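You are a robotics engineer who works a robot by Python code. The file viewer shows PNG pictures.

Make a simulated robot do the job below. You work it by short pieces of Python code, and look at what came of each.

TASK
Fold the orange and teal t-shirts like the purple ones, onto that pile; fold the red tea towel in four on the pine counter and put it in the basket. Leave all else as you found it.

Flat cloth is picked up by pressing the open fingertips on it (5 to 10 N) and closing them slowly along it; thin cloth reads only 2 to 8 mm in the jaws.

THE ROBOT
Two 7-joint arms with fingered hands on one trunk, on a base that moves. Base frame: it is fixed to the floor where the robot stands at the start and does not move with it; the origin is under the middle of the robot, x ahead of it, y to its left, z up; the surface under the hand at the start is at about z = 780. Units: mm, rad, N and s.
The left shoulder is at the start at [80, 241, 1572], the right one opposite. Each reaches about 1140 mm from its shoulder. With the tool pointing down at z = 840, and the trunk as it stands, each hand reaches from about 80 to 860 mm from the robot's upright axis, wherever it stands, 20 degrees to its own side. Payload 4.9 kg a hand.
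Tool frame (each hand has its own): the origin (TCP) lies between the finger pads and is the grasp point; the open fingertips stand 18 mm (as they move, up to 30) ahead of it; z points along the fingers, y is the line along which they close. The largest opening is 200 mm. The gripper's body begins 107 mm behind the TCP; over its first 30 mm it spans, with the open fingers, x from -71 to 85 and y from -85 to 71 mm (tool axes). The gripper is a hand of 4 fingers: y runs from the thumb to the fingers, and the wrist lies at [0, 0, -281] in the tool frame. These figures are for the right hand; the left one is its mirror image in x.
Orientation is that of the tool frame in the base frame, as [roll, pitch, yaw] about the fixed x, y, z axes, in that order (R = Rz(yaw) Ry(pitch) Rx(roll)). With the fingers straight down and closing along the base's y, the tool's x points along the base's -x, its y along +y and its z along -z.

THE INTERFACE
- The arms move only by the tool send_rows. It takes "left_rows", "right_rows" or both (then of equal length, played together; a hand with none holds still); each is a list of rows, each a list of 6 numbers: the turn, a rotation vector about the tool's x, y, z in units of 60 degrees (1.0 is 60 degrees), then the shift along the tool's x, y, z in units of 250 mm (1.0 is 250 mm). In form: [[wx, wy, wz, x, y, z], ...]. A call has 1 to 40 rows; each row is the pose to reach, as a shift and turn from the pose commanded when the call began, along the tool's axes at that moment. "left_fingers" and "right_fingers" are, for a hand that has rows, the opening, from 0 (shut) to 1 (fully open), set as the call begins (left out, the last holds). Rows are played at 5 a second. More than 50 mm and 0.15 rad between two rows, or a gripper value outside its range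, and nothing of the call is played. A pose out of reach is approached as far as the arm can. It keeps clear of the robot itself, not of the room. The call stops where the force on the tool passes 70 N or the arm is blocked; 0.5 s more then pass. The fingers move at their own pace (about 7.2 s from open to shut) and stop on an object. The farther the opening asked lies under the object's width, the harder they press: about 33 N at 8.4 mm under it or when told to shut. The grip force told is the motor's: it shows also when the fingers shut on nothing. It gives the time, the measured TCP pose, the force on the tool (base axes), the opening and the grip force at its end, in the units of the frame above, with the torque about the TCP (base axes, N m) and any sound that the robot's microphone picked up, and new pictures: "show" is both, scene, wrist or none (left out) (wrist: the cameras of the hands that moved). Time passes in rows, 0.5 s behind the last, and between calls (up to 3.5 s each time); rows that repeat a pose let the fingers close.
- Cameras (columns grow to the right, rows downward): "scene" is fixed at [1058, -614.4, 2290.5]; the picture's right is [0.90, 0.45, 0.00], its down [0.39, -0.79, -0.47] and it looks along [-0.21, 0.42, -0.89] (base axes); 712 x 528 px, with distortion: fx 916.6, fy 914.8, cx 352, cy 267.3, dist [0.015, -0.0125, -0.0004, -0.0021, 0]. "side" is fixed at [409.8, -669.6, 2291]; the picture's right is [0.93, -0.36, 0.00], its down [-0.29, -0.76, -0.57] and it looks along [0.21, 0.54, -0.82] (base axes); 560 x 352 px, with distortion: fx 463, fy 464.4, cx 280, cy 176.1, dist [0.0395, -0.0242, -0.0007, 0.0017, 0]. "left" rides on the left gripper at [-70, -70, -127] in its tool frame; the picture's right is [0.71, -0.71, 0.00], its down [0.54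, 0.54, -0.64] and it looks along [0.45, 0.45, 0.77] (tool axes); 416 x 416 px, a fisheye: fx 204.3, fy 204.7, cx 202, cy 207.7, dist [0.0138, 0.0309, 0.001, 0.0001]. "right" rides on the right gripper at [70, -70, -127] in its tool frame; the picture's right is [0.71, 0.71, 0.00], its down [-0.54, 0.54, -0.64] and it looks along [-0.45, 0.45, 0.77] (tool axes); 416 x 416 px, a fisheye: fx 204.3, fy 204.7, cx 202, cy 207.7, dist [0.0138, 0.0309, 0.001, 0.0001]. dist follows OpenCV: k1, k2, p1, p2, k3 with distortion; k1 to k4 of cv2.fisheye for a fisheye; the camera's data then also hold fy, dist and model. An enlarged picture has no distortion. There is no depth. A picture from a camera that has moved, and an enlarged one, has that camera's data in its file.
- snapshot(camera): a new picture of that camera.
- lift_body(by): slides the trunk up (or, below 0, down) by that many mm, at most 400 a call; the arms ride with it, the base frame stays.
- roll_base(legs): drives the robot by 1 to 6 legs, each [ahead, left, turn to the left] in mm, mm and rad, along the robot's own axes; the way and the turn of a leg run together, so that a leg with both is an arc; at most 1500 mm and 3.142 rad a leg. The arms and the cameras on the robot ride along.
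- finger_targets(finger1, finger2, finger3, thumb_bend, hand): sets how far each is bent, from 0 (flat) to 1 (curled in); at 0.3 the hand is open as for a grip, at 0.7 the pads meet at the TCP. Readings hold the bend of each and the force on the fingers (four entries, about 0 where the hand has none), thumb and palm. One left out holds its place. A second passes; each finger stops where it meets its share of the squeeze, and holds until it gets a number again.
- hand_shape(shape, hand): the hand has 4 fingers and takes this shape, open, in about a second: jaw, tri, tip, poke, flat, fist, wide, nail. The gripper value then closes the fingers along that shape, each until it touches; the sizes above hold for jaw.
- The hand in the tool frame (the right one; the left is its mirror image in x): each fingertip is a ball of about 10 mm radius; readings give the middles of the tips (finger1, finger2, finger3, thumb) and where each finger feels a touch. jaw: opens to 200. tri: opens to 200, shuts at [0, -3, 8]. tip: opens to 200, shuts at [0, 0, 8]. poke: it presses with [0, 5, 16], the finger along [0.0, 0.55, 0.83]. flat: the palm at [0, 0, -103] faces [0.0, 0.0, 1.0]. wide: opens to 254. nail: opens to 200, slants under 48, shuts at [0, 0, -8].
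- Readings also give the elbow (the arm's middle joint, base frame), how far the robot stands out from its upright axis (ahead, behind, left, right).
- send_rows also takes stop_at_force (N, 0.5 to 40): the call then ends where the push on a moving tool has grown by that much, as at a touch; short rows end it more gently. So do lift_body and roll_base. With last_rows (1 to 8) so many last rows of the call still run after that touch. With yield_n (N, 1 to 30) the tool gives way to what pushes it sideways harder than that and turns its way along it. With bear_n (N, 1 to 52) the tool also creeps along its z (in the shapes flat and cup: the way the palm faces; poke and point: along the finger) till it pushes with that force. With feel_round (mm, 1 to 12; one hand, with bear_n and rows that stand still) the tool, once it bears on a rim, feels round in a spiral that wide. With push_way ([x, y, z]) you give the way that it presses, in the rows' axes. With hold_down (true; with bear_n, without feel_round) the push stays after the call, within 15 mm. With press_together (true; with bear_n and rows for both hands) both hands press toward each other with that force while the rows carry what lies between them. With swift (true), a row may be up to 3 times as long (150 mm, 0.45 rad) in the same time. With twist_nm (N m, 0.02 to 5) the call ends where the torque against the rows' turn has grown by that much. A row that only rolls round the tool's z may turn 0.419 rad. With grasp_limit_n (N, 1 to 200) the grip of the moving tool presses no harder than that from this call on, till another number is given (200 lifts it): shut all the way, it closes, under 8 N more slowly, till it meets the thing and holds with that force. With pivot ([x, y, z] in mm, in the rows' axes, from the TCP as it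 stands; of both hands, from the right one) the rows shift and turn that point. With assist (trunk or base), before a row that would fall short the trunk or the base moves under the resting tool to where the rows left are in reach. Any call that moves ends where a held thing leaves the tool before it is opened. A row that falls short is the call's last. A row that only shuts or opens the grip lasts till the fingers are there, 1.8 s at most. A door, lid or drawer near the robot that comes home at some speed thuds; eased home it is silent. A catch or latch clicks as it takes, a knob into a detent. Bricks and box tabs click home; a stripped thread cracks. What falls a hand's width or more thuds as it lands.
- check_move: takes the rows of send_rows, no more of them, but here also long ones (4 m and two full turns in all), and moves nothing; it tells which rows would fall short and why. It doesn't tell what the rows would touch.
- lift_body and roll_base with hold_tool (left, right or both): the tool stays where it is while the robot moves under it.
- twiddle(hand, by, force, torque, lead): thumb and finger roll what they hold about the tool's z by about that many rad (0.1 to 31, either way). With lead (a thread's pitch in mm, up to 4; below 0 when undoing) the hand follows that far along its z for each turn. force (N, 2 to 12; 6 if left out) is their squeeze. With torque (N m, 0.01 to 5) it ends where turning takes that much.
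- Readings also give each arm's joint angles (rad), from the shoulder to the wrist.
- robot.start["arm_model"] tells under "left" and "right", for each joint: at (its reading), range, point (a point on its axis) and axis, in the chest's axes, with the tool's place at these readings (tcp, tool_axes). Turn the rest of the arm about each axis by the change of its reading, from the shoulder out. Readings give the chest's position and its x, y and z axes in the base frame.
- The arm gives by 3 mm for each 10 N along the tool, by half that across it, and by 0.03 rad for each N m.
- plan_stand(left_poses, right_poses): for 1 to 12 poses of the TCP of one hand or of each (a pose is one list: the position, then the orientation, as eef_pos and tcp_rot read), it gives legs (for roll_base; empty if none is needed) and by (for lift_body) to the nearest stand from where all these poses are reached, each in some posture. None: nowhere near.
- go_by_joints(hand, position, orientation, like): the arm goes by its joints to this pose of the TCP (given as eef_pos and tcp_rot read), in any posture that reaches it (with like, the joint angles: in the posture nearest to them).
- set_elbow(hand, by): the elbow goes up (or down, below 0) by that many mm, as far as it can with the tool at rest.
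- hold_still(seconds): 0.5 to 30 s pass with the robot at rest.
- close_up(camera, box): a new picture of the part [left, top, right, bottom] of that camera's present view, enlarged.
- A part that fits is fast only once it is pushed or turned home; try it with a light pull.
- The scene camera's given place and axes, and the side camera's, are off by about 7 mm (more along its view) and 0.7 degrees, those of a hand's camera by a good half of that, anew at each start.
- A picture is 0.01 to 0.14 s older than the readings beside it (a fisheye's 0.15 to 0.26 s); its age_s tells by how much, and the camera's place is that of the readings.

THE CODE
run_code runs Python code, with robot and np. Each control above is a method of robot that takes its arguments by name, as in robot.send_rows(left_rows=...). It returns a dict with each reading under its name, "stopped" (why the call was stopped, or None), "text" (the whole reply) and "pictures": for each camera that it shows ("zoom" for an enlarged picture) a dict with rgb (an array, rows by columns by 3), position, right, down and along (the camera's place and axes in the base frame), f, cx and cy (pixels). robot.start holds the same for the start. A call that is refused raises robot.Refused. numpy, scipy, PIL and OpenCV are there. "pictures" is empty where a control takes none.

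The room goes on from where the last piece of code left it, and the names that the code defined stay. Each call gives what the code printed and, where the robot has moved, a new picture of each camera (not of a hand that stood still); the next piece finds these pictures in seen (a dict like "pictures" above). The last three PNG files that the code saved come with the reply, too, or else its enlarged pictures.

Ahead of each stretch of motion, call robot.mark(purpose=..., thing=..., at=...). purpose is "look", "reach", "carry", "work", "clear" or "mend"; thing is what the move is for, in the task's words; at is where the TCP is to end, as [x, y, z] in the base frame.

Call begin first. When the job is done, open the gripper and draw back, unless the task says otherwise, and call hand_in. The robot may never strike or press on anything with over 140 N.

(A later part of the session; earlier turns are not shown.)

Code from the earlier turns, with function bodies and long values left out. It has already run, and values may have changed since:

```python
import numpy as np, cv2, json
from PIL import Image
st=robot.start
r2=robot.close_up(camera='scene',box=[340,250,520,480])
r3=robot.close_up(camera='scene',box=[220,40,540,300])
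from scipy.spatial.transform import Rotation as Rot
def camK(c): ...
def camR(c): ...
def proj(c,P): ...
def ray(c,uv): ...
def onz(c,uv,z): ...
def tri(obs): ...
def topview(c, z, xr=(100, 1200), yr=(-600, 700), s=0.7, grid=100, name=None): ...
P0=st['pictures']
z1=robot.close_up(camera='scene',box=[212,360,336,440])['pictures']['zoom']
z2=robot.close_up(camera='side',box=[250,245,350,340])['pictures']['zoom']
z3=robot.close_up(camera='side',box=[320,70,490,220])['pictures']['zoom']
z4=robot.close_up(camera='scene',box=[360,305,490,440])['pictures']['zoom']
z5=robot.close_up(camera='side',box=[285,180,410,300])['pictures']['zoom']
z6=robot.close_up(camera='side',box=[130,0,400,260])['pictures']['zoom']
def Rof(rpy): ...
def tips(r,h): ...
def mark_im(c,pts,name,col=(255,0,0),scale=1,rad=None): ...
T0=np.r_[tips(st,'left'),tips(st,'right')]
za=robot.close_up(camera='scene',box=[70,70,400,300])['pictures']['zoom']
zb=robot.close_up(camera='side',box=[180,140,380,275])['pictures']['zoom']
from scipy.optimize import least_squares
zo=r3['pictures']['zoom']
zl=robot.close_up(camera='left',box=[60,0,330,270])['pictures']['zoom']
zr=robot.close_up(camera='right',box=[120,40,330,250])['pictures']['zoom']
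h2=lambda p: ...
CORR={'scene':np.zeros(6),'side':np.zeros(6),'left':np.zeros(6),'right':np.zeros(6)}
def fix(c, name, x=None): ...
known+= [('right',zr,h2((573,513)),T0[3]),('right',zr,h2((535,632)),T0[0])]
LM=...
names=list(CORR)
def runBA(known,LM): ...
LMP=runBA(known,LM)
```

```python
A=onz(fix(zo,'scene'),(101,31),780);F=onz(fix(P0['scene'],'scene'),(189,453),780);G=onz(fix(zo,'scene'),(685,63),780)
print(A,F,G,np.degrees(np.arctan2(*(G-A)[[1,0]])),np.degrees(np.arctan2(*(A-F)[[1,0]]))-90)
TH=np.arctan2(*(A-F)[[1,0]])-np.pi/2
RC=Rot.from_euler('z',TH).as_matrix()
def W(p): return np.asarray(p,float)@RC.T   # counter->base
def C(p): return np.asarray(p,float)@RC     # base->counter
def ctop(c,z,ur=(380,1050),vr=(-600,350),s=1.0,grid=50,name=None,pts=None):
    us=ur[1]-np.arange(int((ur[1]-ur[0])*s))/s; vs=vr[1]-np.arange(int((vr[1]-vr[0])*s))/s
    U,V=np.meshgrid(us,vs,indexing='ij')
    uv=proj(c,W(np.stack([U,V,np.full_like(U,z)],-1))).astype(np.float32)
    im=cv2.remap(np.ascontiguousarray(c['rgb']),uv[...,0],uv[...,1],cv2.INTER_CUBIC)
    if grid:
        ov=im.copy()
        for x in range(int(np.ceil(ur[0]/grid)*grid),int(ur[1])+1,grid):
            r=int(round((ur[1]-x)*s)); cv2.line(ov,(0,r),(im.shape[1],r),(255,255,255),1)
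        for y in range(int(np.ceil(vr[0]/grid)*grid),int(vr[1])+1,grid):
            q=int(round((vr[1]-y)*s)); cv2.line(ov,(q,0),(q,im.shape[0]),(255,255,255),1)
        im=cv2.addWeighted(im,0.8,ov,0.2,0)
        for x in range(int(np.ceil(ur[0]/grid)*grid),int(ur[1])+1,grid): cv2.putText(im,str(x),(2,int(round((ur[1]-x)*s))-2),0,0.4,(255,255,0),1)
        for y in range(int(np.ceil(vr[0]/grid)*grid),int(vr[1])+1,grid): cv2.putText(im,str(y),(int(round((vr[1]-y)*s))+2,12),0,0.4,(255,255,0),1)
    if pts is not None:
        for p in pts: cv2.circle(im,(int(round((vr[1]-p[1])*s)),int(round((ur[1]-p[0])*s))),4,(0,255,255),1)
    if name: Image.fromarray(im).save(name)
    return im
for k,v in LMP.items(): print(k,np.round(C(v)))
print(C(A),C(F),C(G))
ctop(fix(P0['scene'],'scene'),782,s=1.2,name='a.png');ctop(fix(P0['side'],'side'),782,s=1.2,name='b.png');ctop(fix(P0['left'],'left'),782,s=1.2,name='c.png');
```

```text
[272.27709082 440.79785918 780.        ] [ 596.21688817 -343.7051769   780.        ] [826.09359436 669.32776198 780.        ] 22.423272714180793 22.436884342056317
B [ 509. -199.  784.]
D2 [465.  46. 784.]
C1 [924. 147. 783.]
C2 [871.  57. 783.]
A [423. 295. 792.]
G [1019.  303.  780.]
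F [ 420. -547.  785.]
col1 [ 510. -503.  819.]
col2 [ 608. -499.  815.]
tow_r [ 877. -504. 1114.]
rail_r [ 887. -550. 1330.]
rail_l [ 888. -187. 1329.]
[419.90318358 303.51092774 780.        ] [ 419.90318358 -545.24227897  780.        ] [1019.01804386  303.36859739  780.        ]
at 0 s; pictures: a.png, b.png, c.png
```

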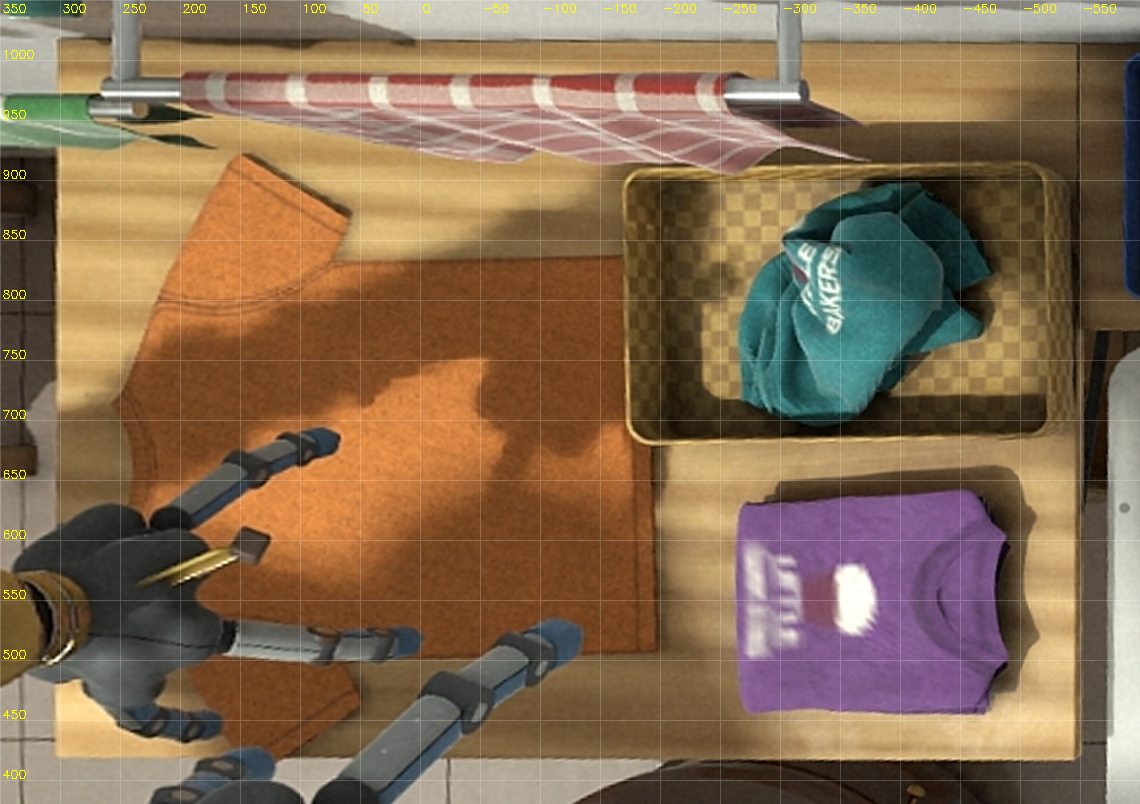

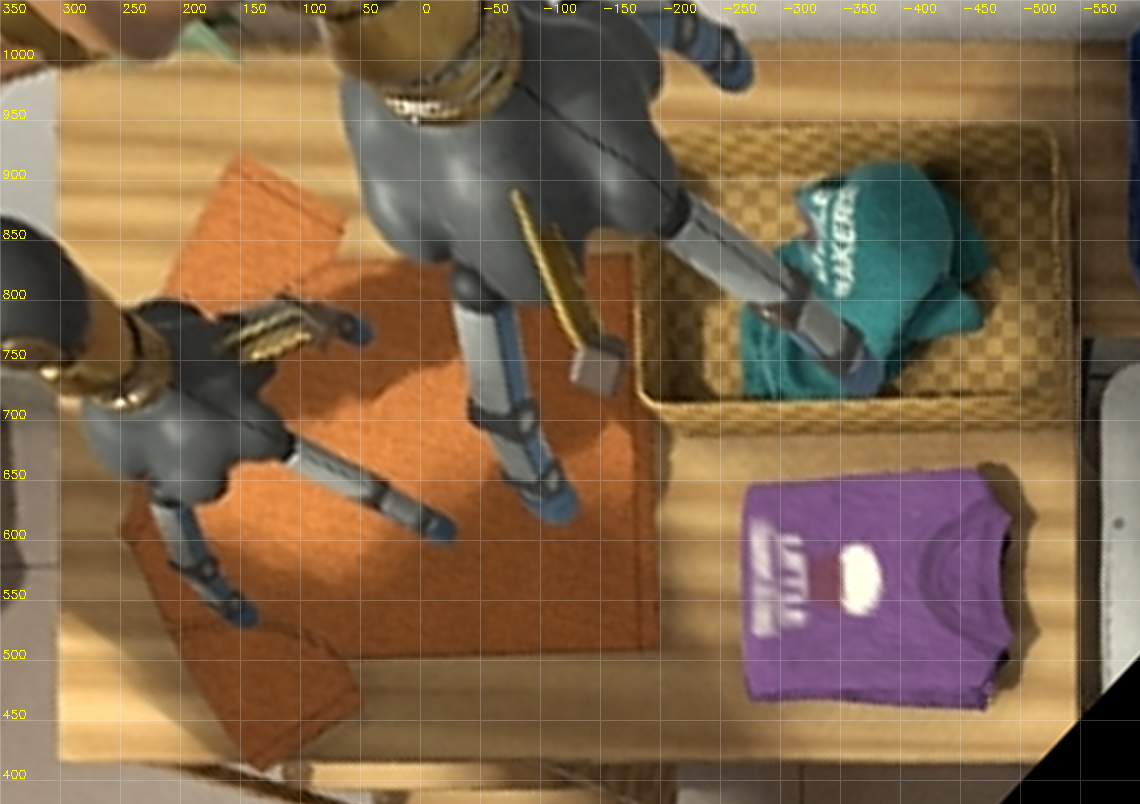

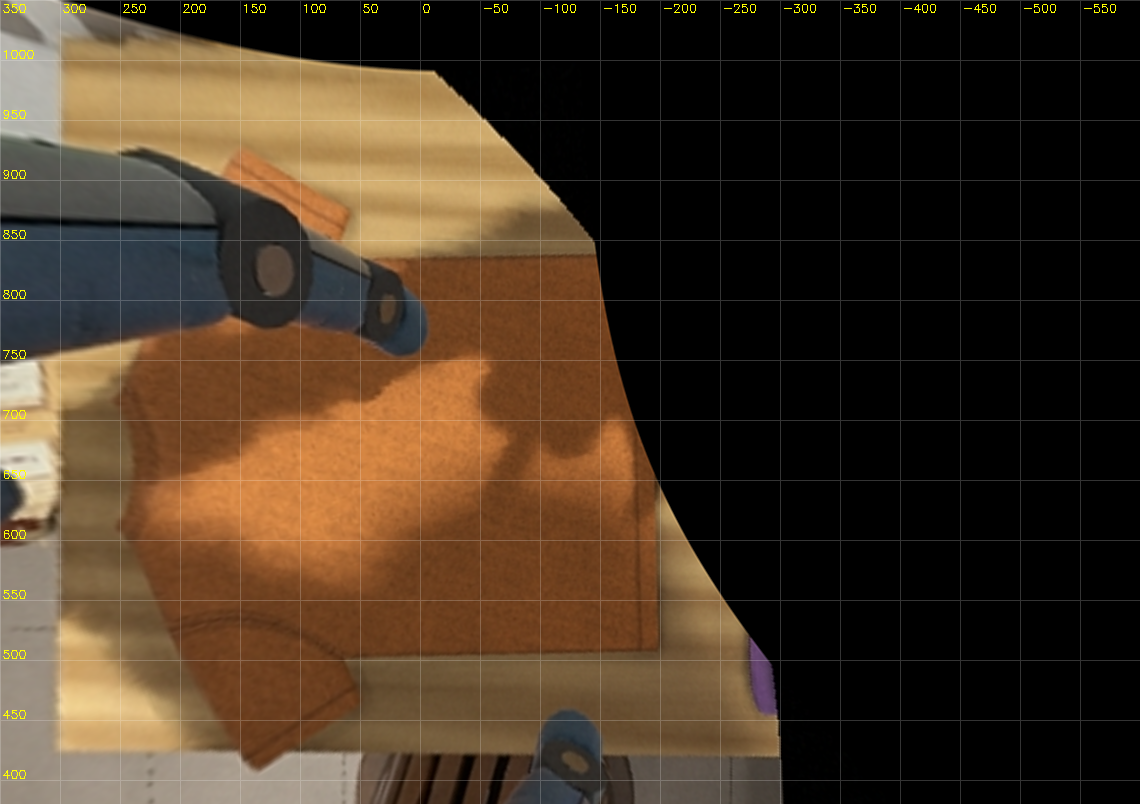

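```python
import time
big=lambda c,s=2:cv2.resize(c['rgb'],None,fx=s,fy=s,interpolation=cv2.INTER_CUBIC)
zf=robot.close_up(camera='side',box=[160,0,380,140])['pictures']['zoom']
Image.fromarray(big(zf)).save('a.png')
Image.fromarray(big(P0['right'],3)).save('b.png')
print('green corner',[ (np.round(C(p)),np.round(r,1)) for p,r in [tri([(fix(zo,'scene'),(595,163)),(fix(zr,'right'),h2((498,746)))])]])
print('green corner2',[ (np.round(C(p)),np.round(r,1)) for p,r in [tri([(fix(zo,'scene'),(595,163)),(fix(zl,'left'),h2((22,410)))])]])
zk=r2['pictures']['zoom']
for a,b in [((205,42),(116,127)),((482,55),(231,29)),((482,470),(438,200)),((183,462),(325,313))]:
    p,r=tri([(fix(zk,'scene'),a),(fix(z5,'side'),b)]); print('basket',np.round(C(p)),np.round(r,1))
p,r=tri([(fix(z4,'scene'),(470,120)),(fix(z5,'side'),(278,114))]); print('teal peak',np.round(C(p)),np.round(r,1))
p,r=tri([(fix(z4,'scene'),(292,467)),(fix(z5,'side'),(318,251))]); print('teal nose',np.round(C(p)),np.round(r,1))
p,r=tri([(fix(z4,'scene'),(392,489)),(fix(z5,'side'),(349,231))]); print('teal corner',np.round(C(p)),np.round(r,1))
p,r=tri([(fix(z4,'scene'),(177,32)),(fix(z5,'side'),(164,173))]); print('teal corner2',np.round(C(p)),np.round(r,1))
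```

```text
green corner [(array([907.,  46., 946.]), array([0.6, 0.6]))]
green corner2 [(array([908.,  49., 940.]), array([1.4, 1.4]))]
basket [ 688. -221.  868.] [3.7 3.7]
basket [ 897. -212.  854.] [1.4 1.4]
basket [ 900. -536.  852.] [1.6 1.6]
basket [ 696. -543.  859.] [3.8 3.8]
teal peak [ 846. -336.  860.] [0.5 0.5]
teal nose [ 780. -471.  783.] [0.6 0.6]
teal corner [ 823. -481.  792.] [0.2 0.2]
teal corner2 [ 718. -274.  793.] [0.4 0.4]
at 0 s; pictures: a.png, b.png
```

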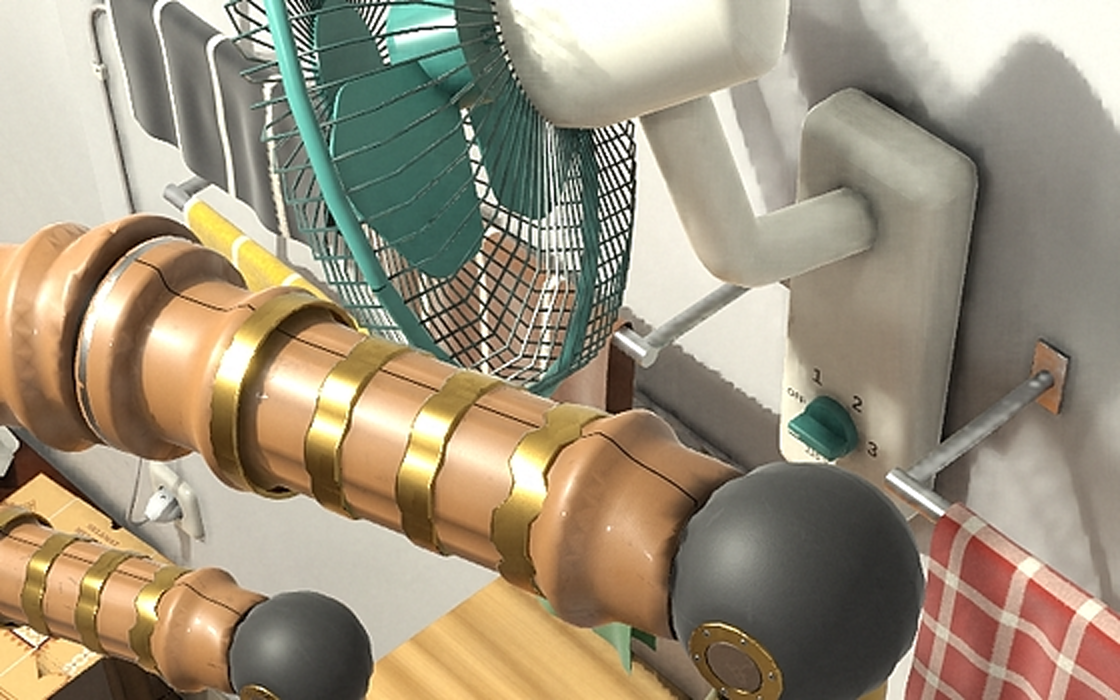

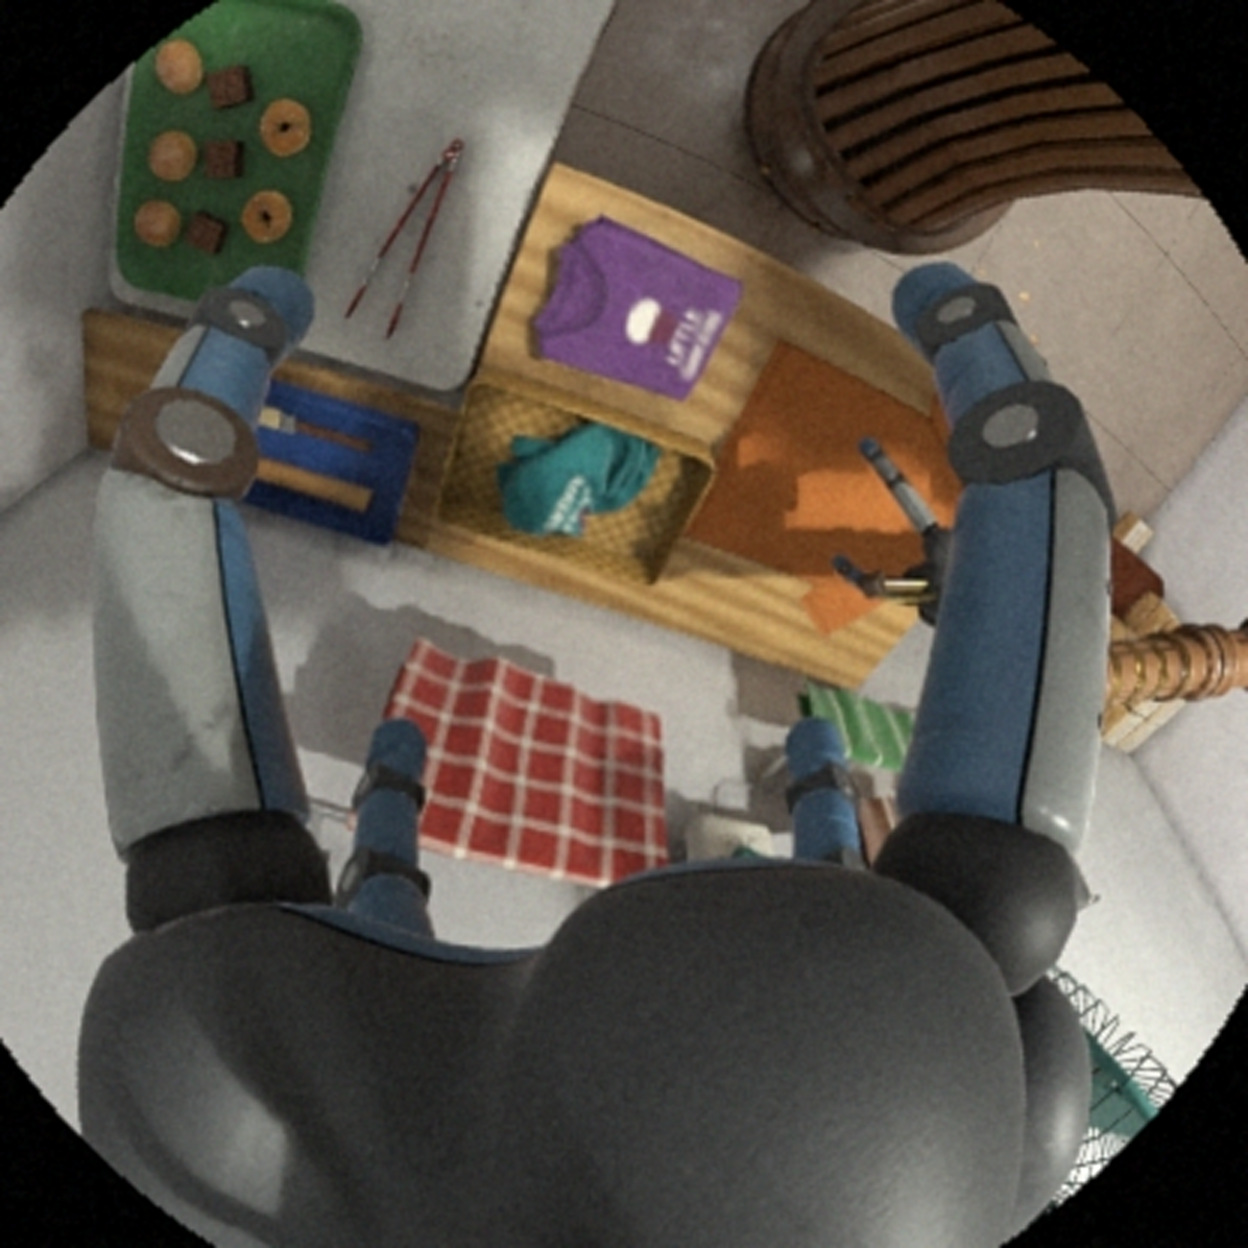

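```python
def onplaneC(c,uv,axis,val):
    o=C(c['position']); d=C(ray(c,uv)[0]); return o+d*(val-o[axis])/d[axis]
p,r=tri([(fix(P0['scene'],'scene'),(556,68)),(fix(zf,'side'),h2((805,428)))]); print('knob',np.round(C(p)),np.round(r,1)); vk=C(p)[1]
p,r=tri([(fix(P0['scene'],'scene'),(641,350)),(fix(z3,'side'),(430,167))]); print('plate',np.round(C(p)),np.round(r,1))
for q in [(850,215),(735,250),(680,100),(640,20),(520,50),(430,40),(530,395),(280,100)]:
    print(q,np.round(onplaneC(fix(zf,'side'),h2(q),1,vk)),np.round(onplaneC(fix(zf,'side'),h2(q),0,800)))
p,r=tri([(fix(P0['right'],'right'),(1100/3,1075/3)),(fix(zf,'side'),h2((440,365)))]); print('cage',np.round(C(p)),np.round(r,1))
for q in [(628,113)]:
    print('green rail',np.round(onplaneC(fix(zo,'scene'),q,0,915)))
for q in [(22,410),(188,628),(135,555),(30,770),(205,650),(255,710)]:
    print('green',np.round(onplaneC(fix(zl,'left'),h2(q),0,905)))
print(robot.check_move(left_rows=[[0,0,0,0,0,0.5]])['text'])
```

```text
knob [ 953.  -66. 1233.] [4.3 4.3]
plate [1014. -545. 1332.] [0.1 0.1]
(850, 215) [ 974.  -66. 1394.] [ 800. -211. 1577.]
(735, 250) [ 878.  -66. 1424.] [ 800. -139. 1513.]
(680, 100) [ 833.  -66. 1546.] [ 800.  -99. 1580.]
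(640, 20) [ 804.  -66. 1605.] [ 800.  -71. 1610.]
(520, 50) [ 728.  -66. 1626.] [ 800.   18. 1548.]
(430, 40) [ 676.  -66. 1657.] [ 800.   92. 1516.]
(530, 395) [ 724.  -66. 1416.] [ 800.   23. 1306.]
(280, 100) [ 594.  -66. 1668.] [ 800.  244. 1396.]
cage [ 599. -151. 1572.] [1.5 1.5]
green rail [ 915.   -6. 1083.]
green [905.  47. 940.]
green [905. 278. 947.]
green [905. 167. 943.]
green [ 905.  291. 1067.]
green [905. 326. 948.]
green [905. 531. 950.]
every row is in reach
left fingertips at the last pose, as now bent (base frame): [[657.0, 210.0, 853.0], [547.0, 320.0, 853.0], [437.0, 210.0, 853.0], [548.0, 100.0, 853.0]]
at 0 s; pictures: scene, side
```

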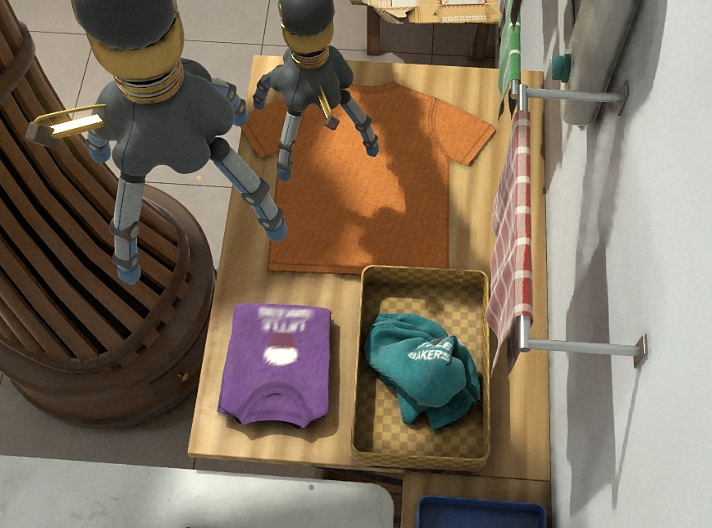

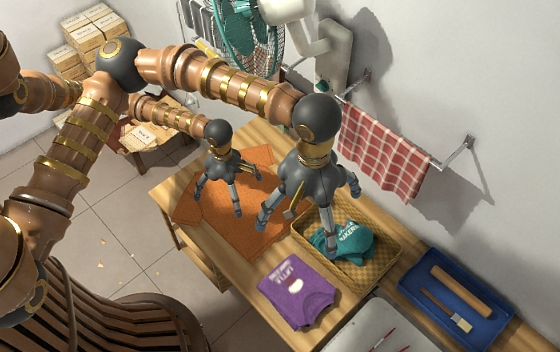

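```python
AM=st['arm_model']
def fk(h,q,chest=None):
    m=AM[h]; R=np.eye(3); t=np.zeros(3); pts=[]
    for i in range(7):
        p=np.array(m['point'][i]); a=np.array(m['axis'][i]); a=a/np.linalg.norm(a)
        pts.append(R@p+t)
        Ri=Rot.from_rotvec(a*(q[i]-m['at'][i])).as_matrix()
        t=t+R@(p-Ri@p); R=R@Ri
    tcp=R@np.array(m['tcp'])+t; Rt=R@np.array(m['tool_axes']).T
    pts=np.array(pts+[tcp])
    if chest is not None:
        cp,ca=chest; pts=pts@ca+cp; Rt=ca.T@Rt
    return pts,Rt
def chest_of(r): return np.array(r['chest position']),np.array(r['chest axes'])
ch=chest_of(st)
for h in('left','right'):
    p,R=fk(h,st[h+'_joint angles'],ch); print(np.round(p)); print(np.round(R,3))
def ik(h,p,R,q0,chest,w=0.02):
    rg=np.array(AM[h]['range'])
    def res(q):
        P,Rq=fk(h,q,chest)
        return np.r_[(P[-1]-p)/100,Rot.from_matrix(Rq@R.T).as_rotvec()*3,(q-q0)*w]
    s=least_squares(res,np.clip(q0,rg[:,0]+.02,rg[:,1]-.02),bounds=(rg[:,0]+.01,rg[:,1]-.01))
    return s.x,np.linalg.norm(s.fun[:6])
pz,Rz=fk('left',np.zeros(7));print(np.round(pz),np.round(Rz,2))
pz,Rz=fk('right',np.zeros(7));print(np.round(pz),np.round(Rz,2))
pz,Rz=fk('right',st['left_joint angles'],ch);print(np.round(pz),np.round(Rz,2))
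```

```text
[[  80.  241. 1682.]
 [  80.  241. 1572.]
 [ 121.  326. 1476.]
 [ 250.  501. 1247.]
 [ 360.  419. 1234.]
 [ 544.  209. 1269.]
 [ 544.  209. 1199.]
 [ 545.  210.  988.]]
[[-1.    -0.002  0.004]
 [-0.002  1.     0.001]
 [-0.004  0.001 -1.   ]]
[[  80. -241. 1682.]
 [  80. -241. 1572.]
 [ 156. -134. 1601.]
 [ 365.   91. 1675.]
 [ 473.    8. 1701.]
 [ 636. -218. 1732.]
 [ 636. -218. 1662.]
 [ 637. -218. 1451.]]
[[-1.    -0.     0.004]
 [-0.     1.     0.002]
 [-0.004  0.002 -1.   ]]
[[ 7.30e+01  2.38e+02  1.11e+02]
 [ 7.30e+01  2.38e+02  1.00e+00]
 [ 7.40e+01  2.38e+02 -1.33e+02]
 [ 1.17e+02  2.39e+02 -4.46e+02]
 [ 7.60e+01  2.39e+02 -5.78e+02]
 [ 7.70e+01  2.40e+02 -8.59e+02]
 [ 7.70e+01  2.40e+02 -9.29e+02]
 [ 7.80e+01  2.40e+02 -1.14e+03]] [[ 0.  1.  0.]
 [ 1. -0.  0.]
 [ 0.  0. -1.]]
[[   73.  -244.   110.]
 [   73.  -244.    -0.]
 [   74.  -243.  -134.]
 [  117.  -243.  -447.]
 [   76.  -243.  -579.]
 [   77.  -242.  -860.]
 [   78.  -242.  -930.]
 [   78.  -242. -1141.]] [[ 0.  1.  0.]
 [ 1. -0.  0.]
 [ 0.  0. -1.]]
[[  80. -241. 1682.]
 [  80. -241. 1572.]
 [ 121. -326. 1476.]
 [ 249. -501. 1248.]
 [ 360. -419. 1234.]
 [ 544. -209. 1269.]
 [ 544. -209. 1199.]
 [ 545. -210.  988.]] [[ 1. -0.  0.]
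 [-0. -1. -0.]
 [ 0.  0. -1.]]
at 0 s; pictures: none, as the robot has not moved
```

```python
D0=np.diag([-1.,1,-1])
def RT(yaw=0,tilt=0,lean=0):
    # counter-frame tool orientation; tilt>0: fingers point away from robot (+u); lean>0: fingers point to +v
    return (Rot.from_euler('y',-tilt,degrees=True)*Rot.from_euler('x',lean,degrees=True)*Rot.from_euler('z',yaw,degrees=True)).as_matrix()@D0
rpy=lambda R:list(Rot.from_matrix(R).as_euler('xyz'))
q0=np.array(st['right_joint angles'])
pt=np.array([450,-190,1000.])
for seed in ([1.12,0.78,-1.78,1.94,0.76,-1.69,-0.72],[1.12,0.9,-1.6,1.94,-2.2,1.69,2.42]):
    q,e=ik('right',pt,RT(),np.array(seed),ch); print(np.round(q,2),e)
    for s in np.linspace(0,1,9):
        P,R=fk('right',q0+(q-q0)*s,ch); d=P[-1]-np.array(st['right_eef_pos']); L=pt-np.array(st['right_eef_pos']); L/=np.linalg.norm(L)
        print(round(s,2),np.round(C(P[3])),np.round(C(P[5])),np.round(C(P[-1])),round(np.linalg.norm(d-L*(d@L))))
```

```text
[ 1.28  0.78 -1.99  2.18  0.71 -1.74 -0.58] 9.07688551696349e-05
0.0 [ 372.  -55. 1675.] [ 504. -444. 1732.] [ 505. -444. 1451.] 7
0.12 [ 417. -162. 1636.] [ 397. -512. 1857.] [ 358. -720. 1672.] 327
0.25 [ 430. -273. 1592.] [ 331. -479. 1938.] [ 187. -717. 1972.] 525
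0.38 [ 412. -380. 1541.] [ 338. -408. 1948.] [ 194. -493. 2173.] 556
0.5 [ 362. -475. 1483.] [ 397. -359. 1880.] [ 402. -265. 2145.] 457
0.62 [ 286. -548. 1421.] [ 455. -355. 1747.] [ 637. -192. 1884.] 338
0.75 [ 189. -589. 1357.] [ 468. -376. 1579.] [ 712. -255. 1513.] 268
0.88 [  84. -593. 1296.] [ 423. -383. 1412.] [ 581. -334. 1185.] 170
1.0 [ -12. -558. 1242.] [ 343. -347. 1281.] [ 343. -347. 1000.] 0
[ 1.25  0.84 -2.    2.18 -2.4   1.7   2.61] 0.00013507250006459823
0.0 [ 372.  -55. 1675.] [ 504. -444. 1732.] [ 505. -444. 1451.] 7
0.12 [ 416. -160. 1639.] [ 396. -511. 1860.] [ 274. -595. 1622.] 313
0.25 [ 430. -269. 1598.] [ 328. -474. 1943.] [  96. -504. 1788.] 510
0.38 [ 414. -374. 1550.] [ 333. -399. 1956.] [  93. -295. 1854.] 568
0.5 [ 368. -469. 1496.] [ 392. -345. 1891.] [ 237. -141. 1777.] 504
0.62 [ 295. -544. 1436.] [ 454. -338. 1759.] [ 399. -123. 1586.] 366
0.75 [ 202. -591. 1374.] [ 471. -361. 1589.] [ 471. -207. 1354.] 212
0.88 [  97. -602. 1313.] [ 428. -375. 1418.] [ 435. -304. 1147.] 83
1.0 [  -2. -575. 1259.] [ 343. -347. 1281.] [ 343. -347. 1000.] 0
at 0 s; pictures: none, as the robot has not moved
```

```python
from scipy.optimize import minimize
qe,_=ik('right',pt,RT(),np.array([1.12,0.78,-1.78,1.94,0.76,-1.69,-0.72]),ch)
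FANC=np.array([680,-66,1640.])
def pathstats(qs,n=10):
    L=0;dev=[];clr=1e9;zmin=1e9;body=1e9
    for a,b in zip(qs[:-1],qs[1:]):
        Ps=np.array([fk('right',a+(b-a)*s,ch)[0] for s in np.linspace(0,1,n)])
        T=Ps[:,-1]; L+=np.linalg.norm(np.diff(T,axis=0),axis=1).sum()
        e=T[-1]-T[0]; t=np.clip((T-T[0])@e/(e@e+1e-9),0,1); dev.append(np.linalg.norm(T-T[0]-t[:,None]*e,axis=1).max())
        Q=C(Ps[:,3:].reshape(-1,3)); clr=min(clr,np.linalg.norm(Q-FANC,axis=1).min()-240); zmin=min(zmin,T[:,2].min())
        body=min(body,np.hypot(T[:,0],T[:,1]).min()); body=min(body,(np.linalg.norm(T-np.array([548,210,1100]),axis=1).min()))
    return L,dev,clr,zmin,body
rg=np.array(AM['right']['range'])
def cost(x):
    qs=[q0]+list(x.reshape(-1,7))+[qe]
    L,dev,clr,zmin,body=pathstats(qs,7)
    return L+sum(10*max(0,d-160) for d in dev)+10*max(0,165-clr)+10*max(0,980-zmin)+10*max(0,400-body)+40*sum(np.linalg.norm(b-a) for a,b in zip(qs[:-1],qs[1:]))
rng=np.random.default_rng(0);best=[]
t0=time.time()
while time.time()-t0<50:
    x=(q0+qe)/2+rng.normal(0,.7,7); x=np.clip(x,rg[:,0]+.15,rg[:,1]-.15)
    s=minimize(cost,x,method='SLSQP',bounds=list(zip(rg[:,0]+.1,rg[:,1]-.1)),options={'maxiter':40,'eps':1e-3}); best.append((s.fun,s.x))
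best.sort(key=lambda a:a[0])
for f,x in best[:4]: print(round(f),np.round(x,2),pathstats([q0,x,qe]),np.round(fk('right',x,ch)[0][[3,5,7]]).tolist())
print(robot.check_move(right_rows=[[0,0,0,0.5,0,1]]).keys())
```

```text
3372 [ 0.21  1.18  1.46  0.74  1.27 -1.64 -0.26] (np.float64(1709.2458081485333), [np.float64(160.00020838015496), np.float64(96.04716063017604)], np.float64(23.80248694722667), np.float64(999.9996754515967), np.float64(423.79465851386755)) [[477.0, -369.0, 1407.0], [737.0, -676.0, 1306.0], [893.0, -604.0, 1528.0]]
3379 [ 0.23  1.21  1.37  0.56  1.44 -1.59 -0.3 ] (np.float64(1699.26198138872), [np.float64(159.99989231766185), np.float64(101.56801943044839)], np.float64(22.61298155358935), np.float64(999.9996754515967), np.float64(423.79465851386755)) [[481.0, -377.0, 1424.0], [792.0, -634.0, 1327.0], [918.0, -573.0, 1571.0]]
3384 [ 0.2   1.14  1.19  0.75  1.41 -1.43 -0.07] (np.float64(1741.4951083793158), [np.float64(160.0000580880774), np.float64(98.47372087603839)], np.float64(24.083841526007177), np.float64(999.9996754515967), np.float64(423.79465851386755)) [[478.0, -360.0, 1401.0], [765.0, -655.0, 1348.0], [942.0, -581.0, 1553.0]]
3390 [ 0.23  1.12  1.13  0.67  1.52 -1.34  0.05] (np.float64(1748.247469645105), [np.float64(160.01247367591384), np.float64(102.90272432083626)], np.float64(23.7147548252932), np.float64(999.9996754515967), np.float64(423.79465851386755)) [[472.0, -370.0, 1395.0], [773.0, -648.0, 1331.0], [954.0, -598.0, 1539.0]]
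dict_keys(['stopped', 'text', 'every row is in reach', 'right fingertips at the last pose, as now bent (base frame)', 'pictures'])
at 0 s; pictures: scene, side
```

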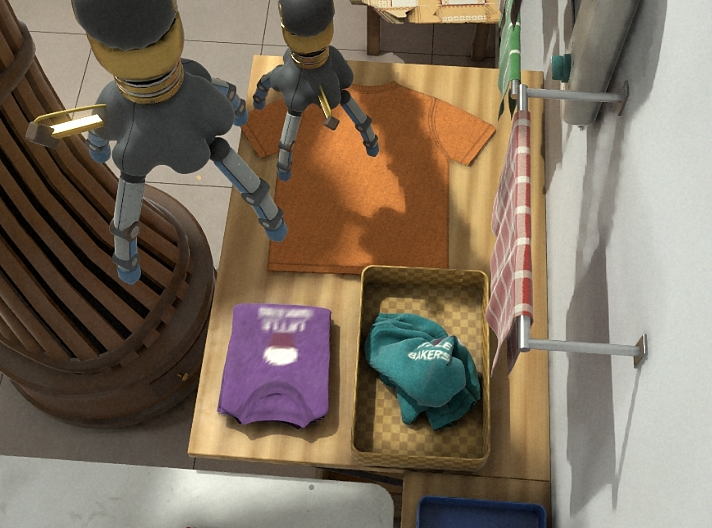

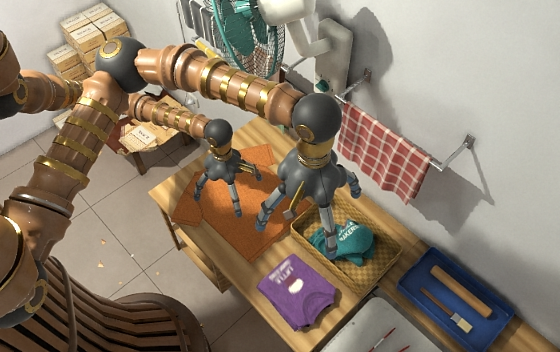

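```python
def cost(x):
    qs=[q0]+list(x.reshape(-1,7))+[qe]
    L,dev,clr,zmin,body=pathstats(qs,7)
    return L+sum(10*max(0,d-140) for d in dev)+10*max(0,100-clr)+10*max(0,980-zmin)+10*max(0,400-body)+40*sum(np.linalg.norm(b-a) for a,b in zip(qs[:-1],qs[1:]))
print(pathstats([q0,q0+1e-3]))
x=np.array([0.1,1.7,0,1.7,1.0,0,0.0]);print(pathstats([q0,x,qe]))
s=minimize(cost,x,method='SLSQP',bounds=list(zip(rg[:,0]+.1,rg[:,1]-.1)),options={'maxiter':60,'eps':1e-3});xm=s.x
print(np.round(xm,2),pathstats([q0,xm,qe]))
for a,b in((q0,xm),(xm,qe)):
    for s_ in np.linspace(0,1,6):
        P,R=fk('right',a+(b-a)*s_,ch); print(np.round(C(P[3])),np.round(C(P[5])),np.round(C(P[-1])),np.round(C(R[:,2]),2))
```

```text
(np.float64(0.3283643683856785), [np.float64(0.00019174768820834446)], np.float64(29.30057814566277), np.float64(1450.8706610596955), np.float64(560.251576308793))
(np.float64(3158.3192737867057), [np.float64(393.89801848571665), np.float64(466.83385190893176)], np.float64(29.30057814566277), np.float64(999.9996754515967), np.float64(398.6220896193785))
[-0.06  1.57  0.54  0.42  1.35  0.44  0.36] (np.float64(2225.4825214237485), [np.float64(142.68386232230836), np.float64(158.70892969281996)], np.float64(26.393215620244746), np.float64(999.9996754515967), np.float64(423.79465851386755))
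[ 372.  -55. 1675.] [ 504. -444. 1732.] [ 505. -444. 1451.] [ 0.  0. -1.]
[ 403. -125. 1663.] [ 560. -479. 1811.] [ 583. -609. 1563.] [ 0.08 -0.46 -0.88]
[ 421. -198. 1650.] [ 615. -498. 1860.] [ 652. -725. 1699.] [ 0.13 -0.81 -0.57]
[ 426. -273. 1636.] [ 673. -517. 1864.] [ 730. -786. 1807.] [ 0.21 -0.96 -0.2 ]
[ 418. -348. 1621.] [ 724. -551. 1814.] [ 823. -813. 1837.] [ 0.35 -0.93  0.08]
[ 398. -419. 1605.] [ 749. -611. 1715.] [ 905. -839. 1764.] [ 0.56 -0.81  0.17]
[ 398. -419. 1605.] [ 749. -611. 1715.] [ 905. -839. 1764.] [ 0.56 -0.81  0.17]
[ 351. -508. 1541.] [ 645. -719. 1743.] [ 831. -856. 1903.] [ 0.66 -0.48  0.57]
[ 278. -574. 1467.] [ 597. -703. 1698.] [ 865. -730. 1778.] [ 0.95 -0.1   0.28]
[ 185. -609. 1388.] [ 565. -628. 1552.] [ 823. -618. 1442.] [ 0.92  0.03 -0.39]
[  82. -604. 1310.] [ 480. -507. 1376.] [ 615. -499. 1130.] [ 0.48  0.03 -0.88]
[ -12. -558. 1242.] [ 343. -347. 1281.] [ 343. -347. 1000.] [ 0.  0. -1.]
at 0 s; pictures: none, as the robot has not moved
```

```python
def cost(x):
    qs=[q0]+list(x.reshape(-1,7))+[qe]
    L,dev,clr,zmin,body=pathstats(qs,7)
    return L+sum(10*max(0,d-165) for d in dev)+10*max(0,25-clr)+10*max(0,980-zmin)+10*max(0,400-body)+60*sum(np.linalg.norm(b-a) for a,b in zip(qs[:-1],qs[1:]))
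best=[]
for x in ([-0.2,0.3,0,1.3,1.0,0,0.0],[-0.5,0.5,0.5,1.0,1.3,0.3,0.0],[0.1,0.1,-.3,1.5,.5,-.3,0.0],[-0.3,0.0,0,1.8,1.0,0,0.0],[-.7,.8,1,1.2,0,0,0]):
    s=minimize(cost,np.array(x,float),method='SLSQP',bounds=list(zip(rg[:,0]+.1,rg[:,1]-.1)),options={'maxiter':60,'eps':1e-3});best.append((s.fun,s.x));print(round(s.fun),np.round(s.x,2))
xm=min(best,key=lambda a:a[0])[1]
print(np.round(xm,2),pathstats([q0,xm,qe]))
for a,b in((q0,xm),(xm,qe)):
    for s_ in np.linspace(0,1,6):
        P,R=fk('right',a+(b-a)*s_,ch); print(np.round(C(P[3])),np.round(C(P[5])),np.round(C(P[-1])),np.round(C(R[:,2]),2))
```

```text
3343 [-0.67  1.1   0.83  1.01 -0.03  0.92  0.61]
2686 [ 0.05  1.47  1.08  0.46 -0.19  0.65  0.27]
2546 [-0.16  1.36  0.65  0.67  0.92  0.42  0.2 ]
2547 [-0.15  1.43  0.4   0.5   1.32  0.68  0.21]
2219 [-0.11  1.04  1.13  1.25  1.48 -1.39  0.07]
[-0.11  1.04  1.13  1.25  1.48 -1.39  0.07] (np.float64(1797.486519105895), [np.float64(164.9998400201932), np.float64(158.2524745182672)], np.float64(21.94889832445648), np.float64(999.9996754515967), np.float64(416.0648380280382))
[ 372.  -55. 1675.] [ 504. -444. 1732.] [ 505. -444. 1451.] [ 0.  0. -1.]
[ 409. -119. 1612.] [ 529. -505. 1707.] [ 539. -693. 1498.] [ 0.03 -0.67 -0.74]
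[ 426. -193. 1547.] [ 544. -573. 1662.] [ 568. -850. 1621.] [ 0.08 -0.99 -0.15]
[ 422. -268. 1483.] [ 544. -648. 1598.] [ 615. -890. 1722.] [ 0.25 -0.86  0.44]
[ 396. -340. 1420.] [ 522. -724. 1514.] [ 661. -844. 1726.] [ 0.5  -0.43  0.75]
[ 350. -400. 1361.] [ 473. -793. 1414.] [ 657. -763. 1624.] [0.66 0.11 0.75]
[ 350. -400. 1361.] [ 473. -793. 1414.] [ 657. -763. 1624.] [0.66 0.11 0.75]
[ 304. -480. 1357.] [ 432. -793. 1597.] [ 673. -677. 1684.] [0.86 0.41 0.31]
[ 242. -537. 1340.] [ 452. -699. 1659.] [ 698. -585. 1584.] [ 0.87  0.41 -0.27]
[ 167. -570. 1312.] [ 482. -583. 1582.] [ 666. -518. 1380.] [ 0.66  0.23 -0.72]
[  80. -578. 1277.] [ 453. -469. 1424.] [ 541. -451. 1158.] [ 0.32  0.06 -0.95]
[ -12. -558. 1242.] [ 343. -347. 1281.] [ 343. -347. 1000.] [ 0.  0. -1.]
at 0 s; pictures: none, as the robot has not moved
```

```python
def fkb(h,Q,chest):
    m=AM[h]; n=len(Q); R=np.tile(np.eye(3),(n,1,1)); t=np.zeros((n,3)); pts=[]
    for i in range(7):
        p=np.array(m['point'][i]); a=np.array(m['axis'][i]); a=a/np.linalg.norm(a)
        pts.append(R@p+t); Ri=Rot.from_rotvec(np.outer(Q[:,i]-m['at'][i],a)).as_matrix()
        t=t+np.einsum('nij,nj->ni',R,p-Ri@p); R=R@Ri
    pts.append(R@np.array(m['tcp'])+t)
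    return np.stack(pts,1)@chest[1]+chest[0]
def cost2(x,n=8):
    qs=np.array([q0]+list(x.reshape(-1,7))+[qe]); c=0
    Q=np.concatenate([a+(b-a)*np.linspace(0,1,n)[:,None] for a,b in zip(qs[:-1],qs[1:])])
    Ps=fkb('right',Q,ch)
    for k in range(len(qs)-1):
        T=Ps[k*n:(k+1)*n,-1]; e=T[-1]-T[0]; t=np.clip((T-T[0])@e/(e@e+1e-9),0,1)
        c+=10*max(0,np.linalg.norm(T-T[0]-t[:,None]*e,axis=1).max()-150)+10*max(0,min(T[0,2],T[-1,2])-30-T[:,2].min())
    c+=np.linalg.norm(np.diff(Ps[:,-1],axis=0),axis=1).sum()+.5*np.linalg.norm(np.diff(Ps[:,5],axis=0),axis=1).sum()
    c+=10*max(0,262-np.linalg.norm(C(Ps[:,3:].reshape(-1,3))-FANC,axis=1).min())+10*max(0,370-np.linalg.norm(C(Ps[:,-1])-FANC,axis=1).min())
    c+=10*max(0,980-Ps[:,-1,2].min())+10*max(0,400-np.hypot(Ps[:,-1,0],Ps[:,-1,1]).min())+10*max(0,290-np.hypot(Ps[:,3,0],Ps[:,3,1]).min())
    c+=10*max(0,330-np.linalg.norm(Ps[:,3:]-np.array([548,210,1230]),axis=2).min())
    return c+40*np.linalg.norm(np.diff(qs,axis=0),axis=1).sum()
best=[];t0=time.time()
while time.time()-t0<60:
    x=np.r_[[-0.6,0.7,0.9,1.7,1.3,0.9,0.3],[0.1,0.1,-.3,1.8,.8,-.3,0.0]]+rng.normal(0,.3,14)
    s=minimize(cost2,x,method='SLSQP',bounds=list(zip(rg[:,0]+.1,rg[:,1]-.1))*2,options={'maxiter':100,'eps':1e-4});best.append((s.fun,s.x))
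best.sort(key=lambda a:a[0]);print([round(b[0]) for b in best[:8]])
xm=best[0][1].reshape(2,7);print(np.round(xm,2),pathstats([q0,*xm,qe]))
for a,b in((q0,xm[0]),(xm[0],xm[1]),(xm[1],qe)):
    for s_ in np.linspace(0,1,5):
        P,R=fk('right',a+(b-a)*s_,ch); print(np.round(C(P[3])),np.round(C(P[5])),np.round(C(P[-1])),np.round(C(R[:,2]),2))
```

```text
[2087, 2088, 2088, 2089, 2090, 2091, 2092, 2093]
[[-0.16  0.48  0.04  1.66  1.05  1.56  0.27]
 [ 1.66  0.06 -1.72  2.07  0.24 -0.35 -0.29]] (np.float64(1415.9249736263391), [np.float64(106.07690086890007), np.float64(116.68825091167888), np.float64(134.9745109176278)], np.float64(21.98947176833633), np.float64(999.9996754515967), np.float64(297.83948110101056))
[ 372.  -55. 1675.] [ 504. -444. 1732.] [ 505. -444. 1451.] [ 0.  0. -1.]
[ 412. -127. 1543.] [ 504. -473. 1753.] [ 437. -599. 1512.] [-0.24 -0.45 -0.86]
[ 399. -210. 1412.] [ 539. -461. 1711.] [ 395. -661. 1576.] [-0.51 -0.71 -0.48]
[ 331. -279. 1291.] [ 579. -440. 1583.] [ 405. -660. 1583.] [-0.62 -0.78  0.  ]
[ 220. -310. 1195.] [ 574. -411. 1385.] [ 437. -628. 1499.] [-0.49 -0.77  0.4 ]
[ 220. -310. 1195.] [ 574. -411. 1385.] [ 437. -628. 1499.] [-0.49 -0.77  0.4 ]
[ 147. -367. 1170.] [ 511. -459. 1347.] [ 488. -614. 1580.] [-0.08 -0.55  0.83]
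[  71. -373. 1148.] [ 446. -467. 1299.] [ 567. -561. 1534.] [ 0.43 -0.33  0.84]
[  19. -339. 1133.] [ 396. -443. 1272.] [ 623. -511. 1422.] [ 0.81 -0.24  0.54]
[   9. -290. 1125.] [ 374. -408. 1283.] [ 643. -477. 1325.] [ 0.96 -0.24  0.15]
[   9. -290. 1125.] [ 374. -408. 1283.] [ 643. -477. 1325.] [ 0.96 -0.24  0.15]
[ -18. -358. 1135.] [ 369. -389. 1283.] [ 642. -385. 1219.] [ 0.97  0.01 -0.23]
[ -30. -429. 1159.] [ 362. -371. 1282.] [ 580. -320. 1112.] [ 0.78  0.18 -0.6 ]
[ -28. -497. 1195.] [ 353. -357. 1281.] [ 470. -305. 1031.] [ 0.42  0.19 -0.89]
[ -12. -558. 1242.] [ 343. -347. 1281.] [ 343. -347. 1000.] [ 0.  0. -1.]
at 0 s; pictures: none, as the robot has not moved
```

```python
def cost3(x,n=8):
    qs=np.array([q0]+list(x.reshape(-1,7))+[qe])
    Q=np.concatenate([a+(b-a)*np.linspace(0,1,n)[:,None] for a,b in zip(qs[:-1],qs[1:])])
    Ps=fkb('right',Q,ch)
    return cost2(x)+1.5*np.linalg.norm(np.diff(Ps[:,-1]-Ps[:,5],axis=0),axis=1).sum()
best=[];t0=time.time()
while time.time()-t0<70:
    x=np.r_[[-0.9,0.9,1.2,1.5,1.3,0.3,0.3],[0.1,0.1,-.3,1.5,.8,-.3,0.0]]+rng.normal(0,.4,14)
    s=minimize(cost3,x,method='SLSQP',bounds=list(zip(rg[:,0]+.1,rg[:,1]-.1))*2,options={'maxiter':100,'eps':1e-4});best.append((s.fun,s.x))
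best.sort(key=lambda a:a[0]);print([round(b[0]) for b in best[:8]])
xm2=best[0][1].reshape(2,7);print(np.round(xm2,2),pathstats([q0,*xm2,qe]))
for a,b in((q0,xm2[0]),(xm2[0],xm2[1]),(xm2[1],qe)):
    for s_ in np.linspace(0,1,5):
        P,R=fk('right',a+(b-a)*s_,ch); print(np.round(C(P[3])),np.round(C(P[5])),np.round(C(P[-1])),np.round(C(R[:,2]),2),np.round(C(R[:,0]),2))
```

```text
[3751, 3751, 3751, 3771, 3781, 3798, 3859, 4073]
[[ 0.07  1.15  1.88  0.13  1.86 -0.05  0.24]
 [ 0.19  1.01 -0.56  0.13  0.49  0.02 -0.14]] (np.float64(1503.9112487935545), [np.float64(81.58700153604812), np.float64(26.617257916951555), np.float64(48.337921035587755)], np.float64(8.243609515063127), np.float64(981.5232157791596), np.float64(423.79465851386755))
[ 372.  -55. 1675.] [ 504. -444. 1732.] [ 505. -444. 1451.] [ 0.  0. -1.] [-0.92  0.38 -0.  ]
[ 420. -157. 1600.] [ 633. -512. 1631.] [ 661. -618. 1372.] [ 0.1  -0.38 -0.92] [-0.99  0.05 -0.13]
[ 428. -271. 1523.] [ 699. -582. 1478.] [ 791. -725. 1254.] [ 0.33 -0.51 -0.79] [-0.94 -0.26 -0.22]
[ 395. -379. 1448.] [ 699. -630. 1319.] [ 862. -771. 1140.] [ 0.58 -0.5  -0.64] [-0.81 -0.44 -0.39]
[ 326. -466. 1377.] [ 657. -645. 1203.] [ 865. -796. 1090.] [ 0.74 -0.54 -0.4 ] [-0.65 -0.42 -0.63]
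[ 326. -466. 1377.] [ 657. -645. 1203.] [ 865. -796. 1090.] [ 0.74 -0.54 -0.4 ] [-0.65 -0.42 -0.63]
[ 323. -479. 1386.] [ 646. -667. 1207.] [ 860. -817. 1102.] [ 0.76 -0.53 -0.37] [-0.47 -0.85  0.25]
[ 325. -479. 1390.] [ 643. -670. 1205.] [ 860. -815. 1101.] [ 0.77 -0.52 -0.37] [ 0.14 -0.43  0.89]
[ 328. -468. 1384.] [ 640. -660. 1189.] [ 860. -798. 1082.] [ 0.78 -0.49 -0.38] [0.59 0.42 0.68]
[ 327. -453. 1365.] [ 630. -643. 1156.] [ 854. -767. 1040.] [ 0.8  -0.44 -0.41] [ 0.41  0.9  -0.16]
[ 327. -453. 1365.] [ 630. -643. 1156.] [ 854. -767. 1040.] [ 0.8  -0.44 -0.41] [ 0.41  0.9  -0.16]
[ 256. -518. 1334.] [ 624. -681. 1236.] [ 838. -781. 1083.] [ 0.76 -0.35 -0.55] [ 0.16  0.92 -0.37]
[ 171. -559. 1302.] [ 579. -615. 1257.] [ 750. -677. 1043.] [ 0.61 -0.22 -0.76] [-0.23  0.87 -0.44]
[  79. -572. 1271.] [ 484. -487. 1251.] [ 574. -512.  986.] [ 0.32 -0.09 -0.94] [-0.65  0.7  -0.29]
[ -12. -558. 1242.] [ 343. -347. 1281.] [ 343. -347. 1000.] [ 0.  0. -1.] [-0.92  0.38  0.  ]
at 0 s; pictures: none, as the robot has not moved
```

```python
def brief(r):
    s='t=%.1f stopped=%s'%(r.get('t',-1),r.get('stopped'))
    for h in('left','right'):
        if h+'_eef_pos' in r:
            s+='\n %s C=%s F=%s w=%.1f gf=%.1f q=%s elb=%s'%(h,np.round(C(r[h+'_eef_pos']),1),np.round(C(r[h+'_wrist_force']),1),r[h+'_gripper_width'],r[h+'_gripper_force'],np.round(r[h+'_joint angles'],2),np.round(C(r[h+'_elbow'])))
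    print(s)
S=dict(st)
def upd(r,show=True):
    S.update({k:v for k,v in r.items() if k!='pictures'})
    if show: brief(S)
    return r
robot.mark(purpose='reach',thing='orange t-shirt',at=[450,-190,1000])
for q in list(xm)+[qe]:
    P,R=fk('right',q,ch)
    r=upd(robot.go_by_joints(hand='right',position=[float(a) for a in P[-1]],orientation=[float(a) for a in rpy(R)],like=[float(a) for a in q]))
    if r['stopped'] or np.abs(np.array(r['right_joint angles'])-q).max()>0.8: print(r['text']); break
```

```text
Traceback (most recent call last):
  File "code18", line 16, in <module>
    r=upd(robot.go_by_joints(hand='right',position=[float(a) for a in P[-1]],orientation=[float(a) for a in rpy(R)],like=[float(a) for a in q]))
          ~~~~~~~~~~~~~~~~~~^^^^^^^^^^^^^^^^^^^^^^^^^^^^^^^^^^^^^^^^^^^^^^^^^^^^^^^^^^^^^^^^^^^^^^^^^^^^^^^^^^^^^^^^^^^^^^^^^^^^^^^^^^^^^^^^^^^
Refused: it found no way there; nothing moved
at 0 s; pictures: scene, side
```

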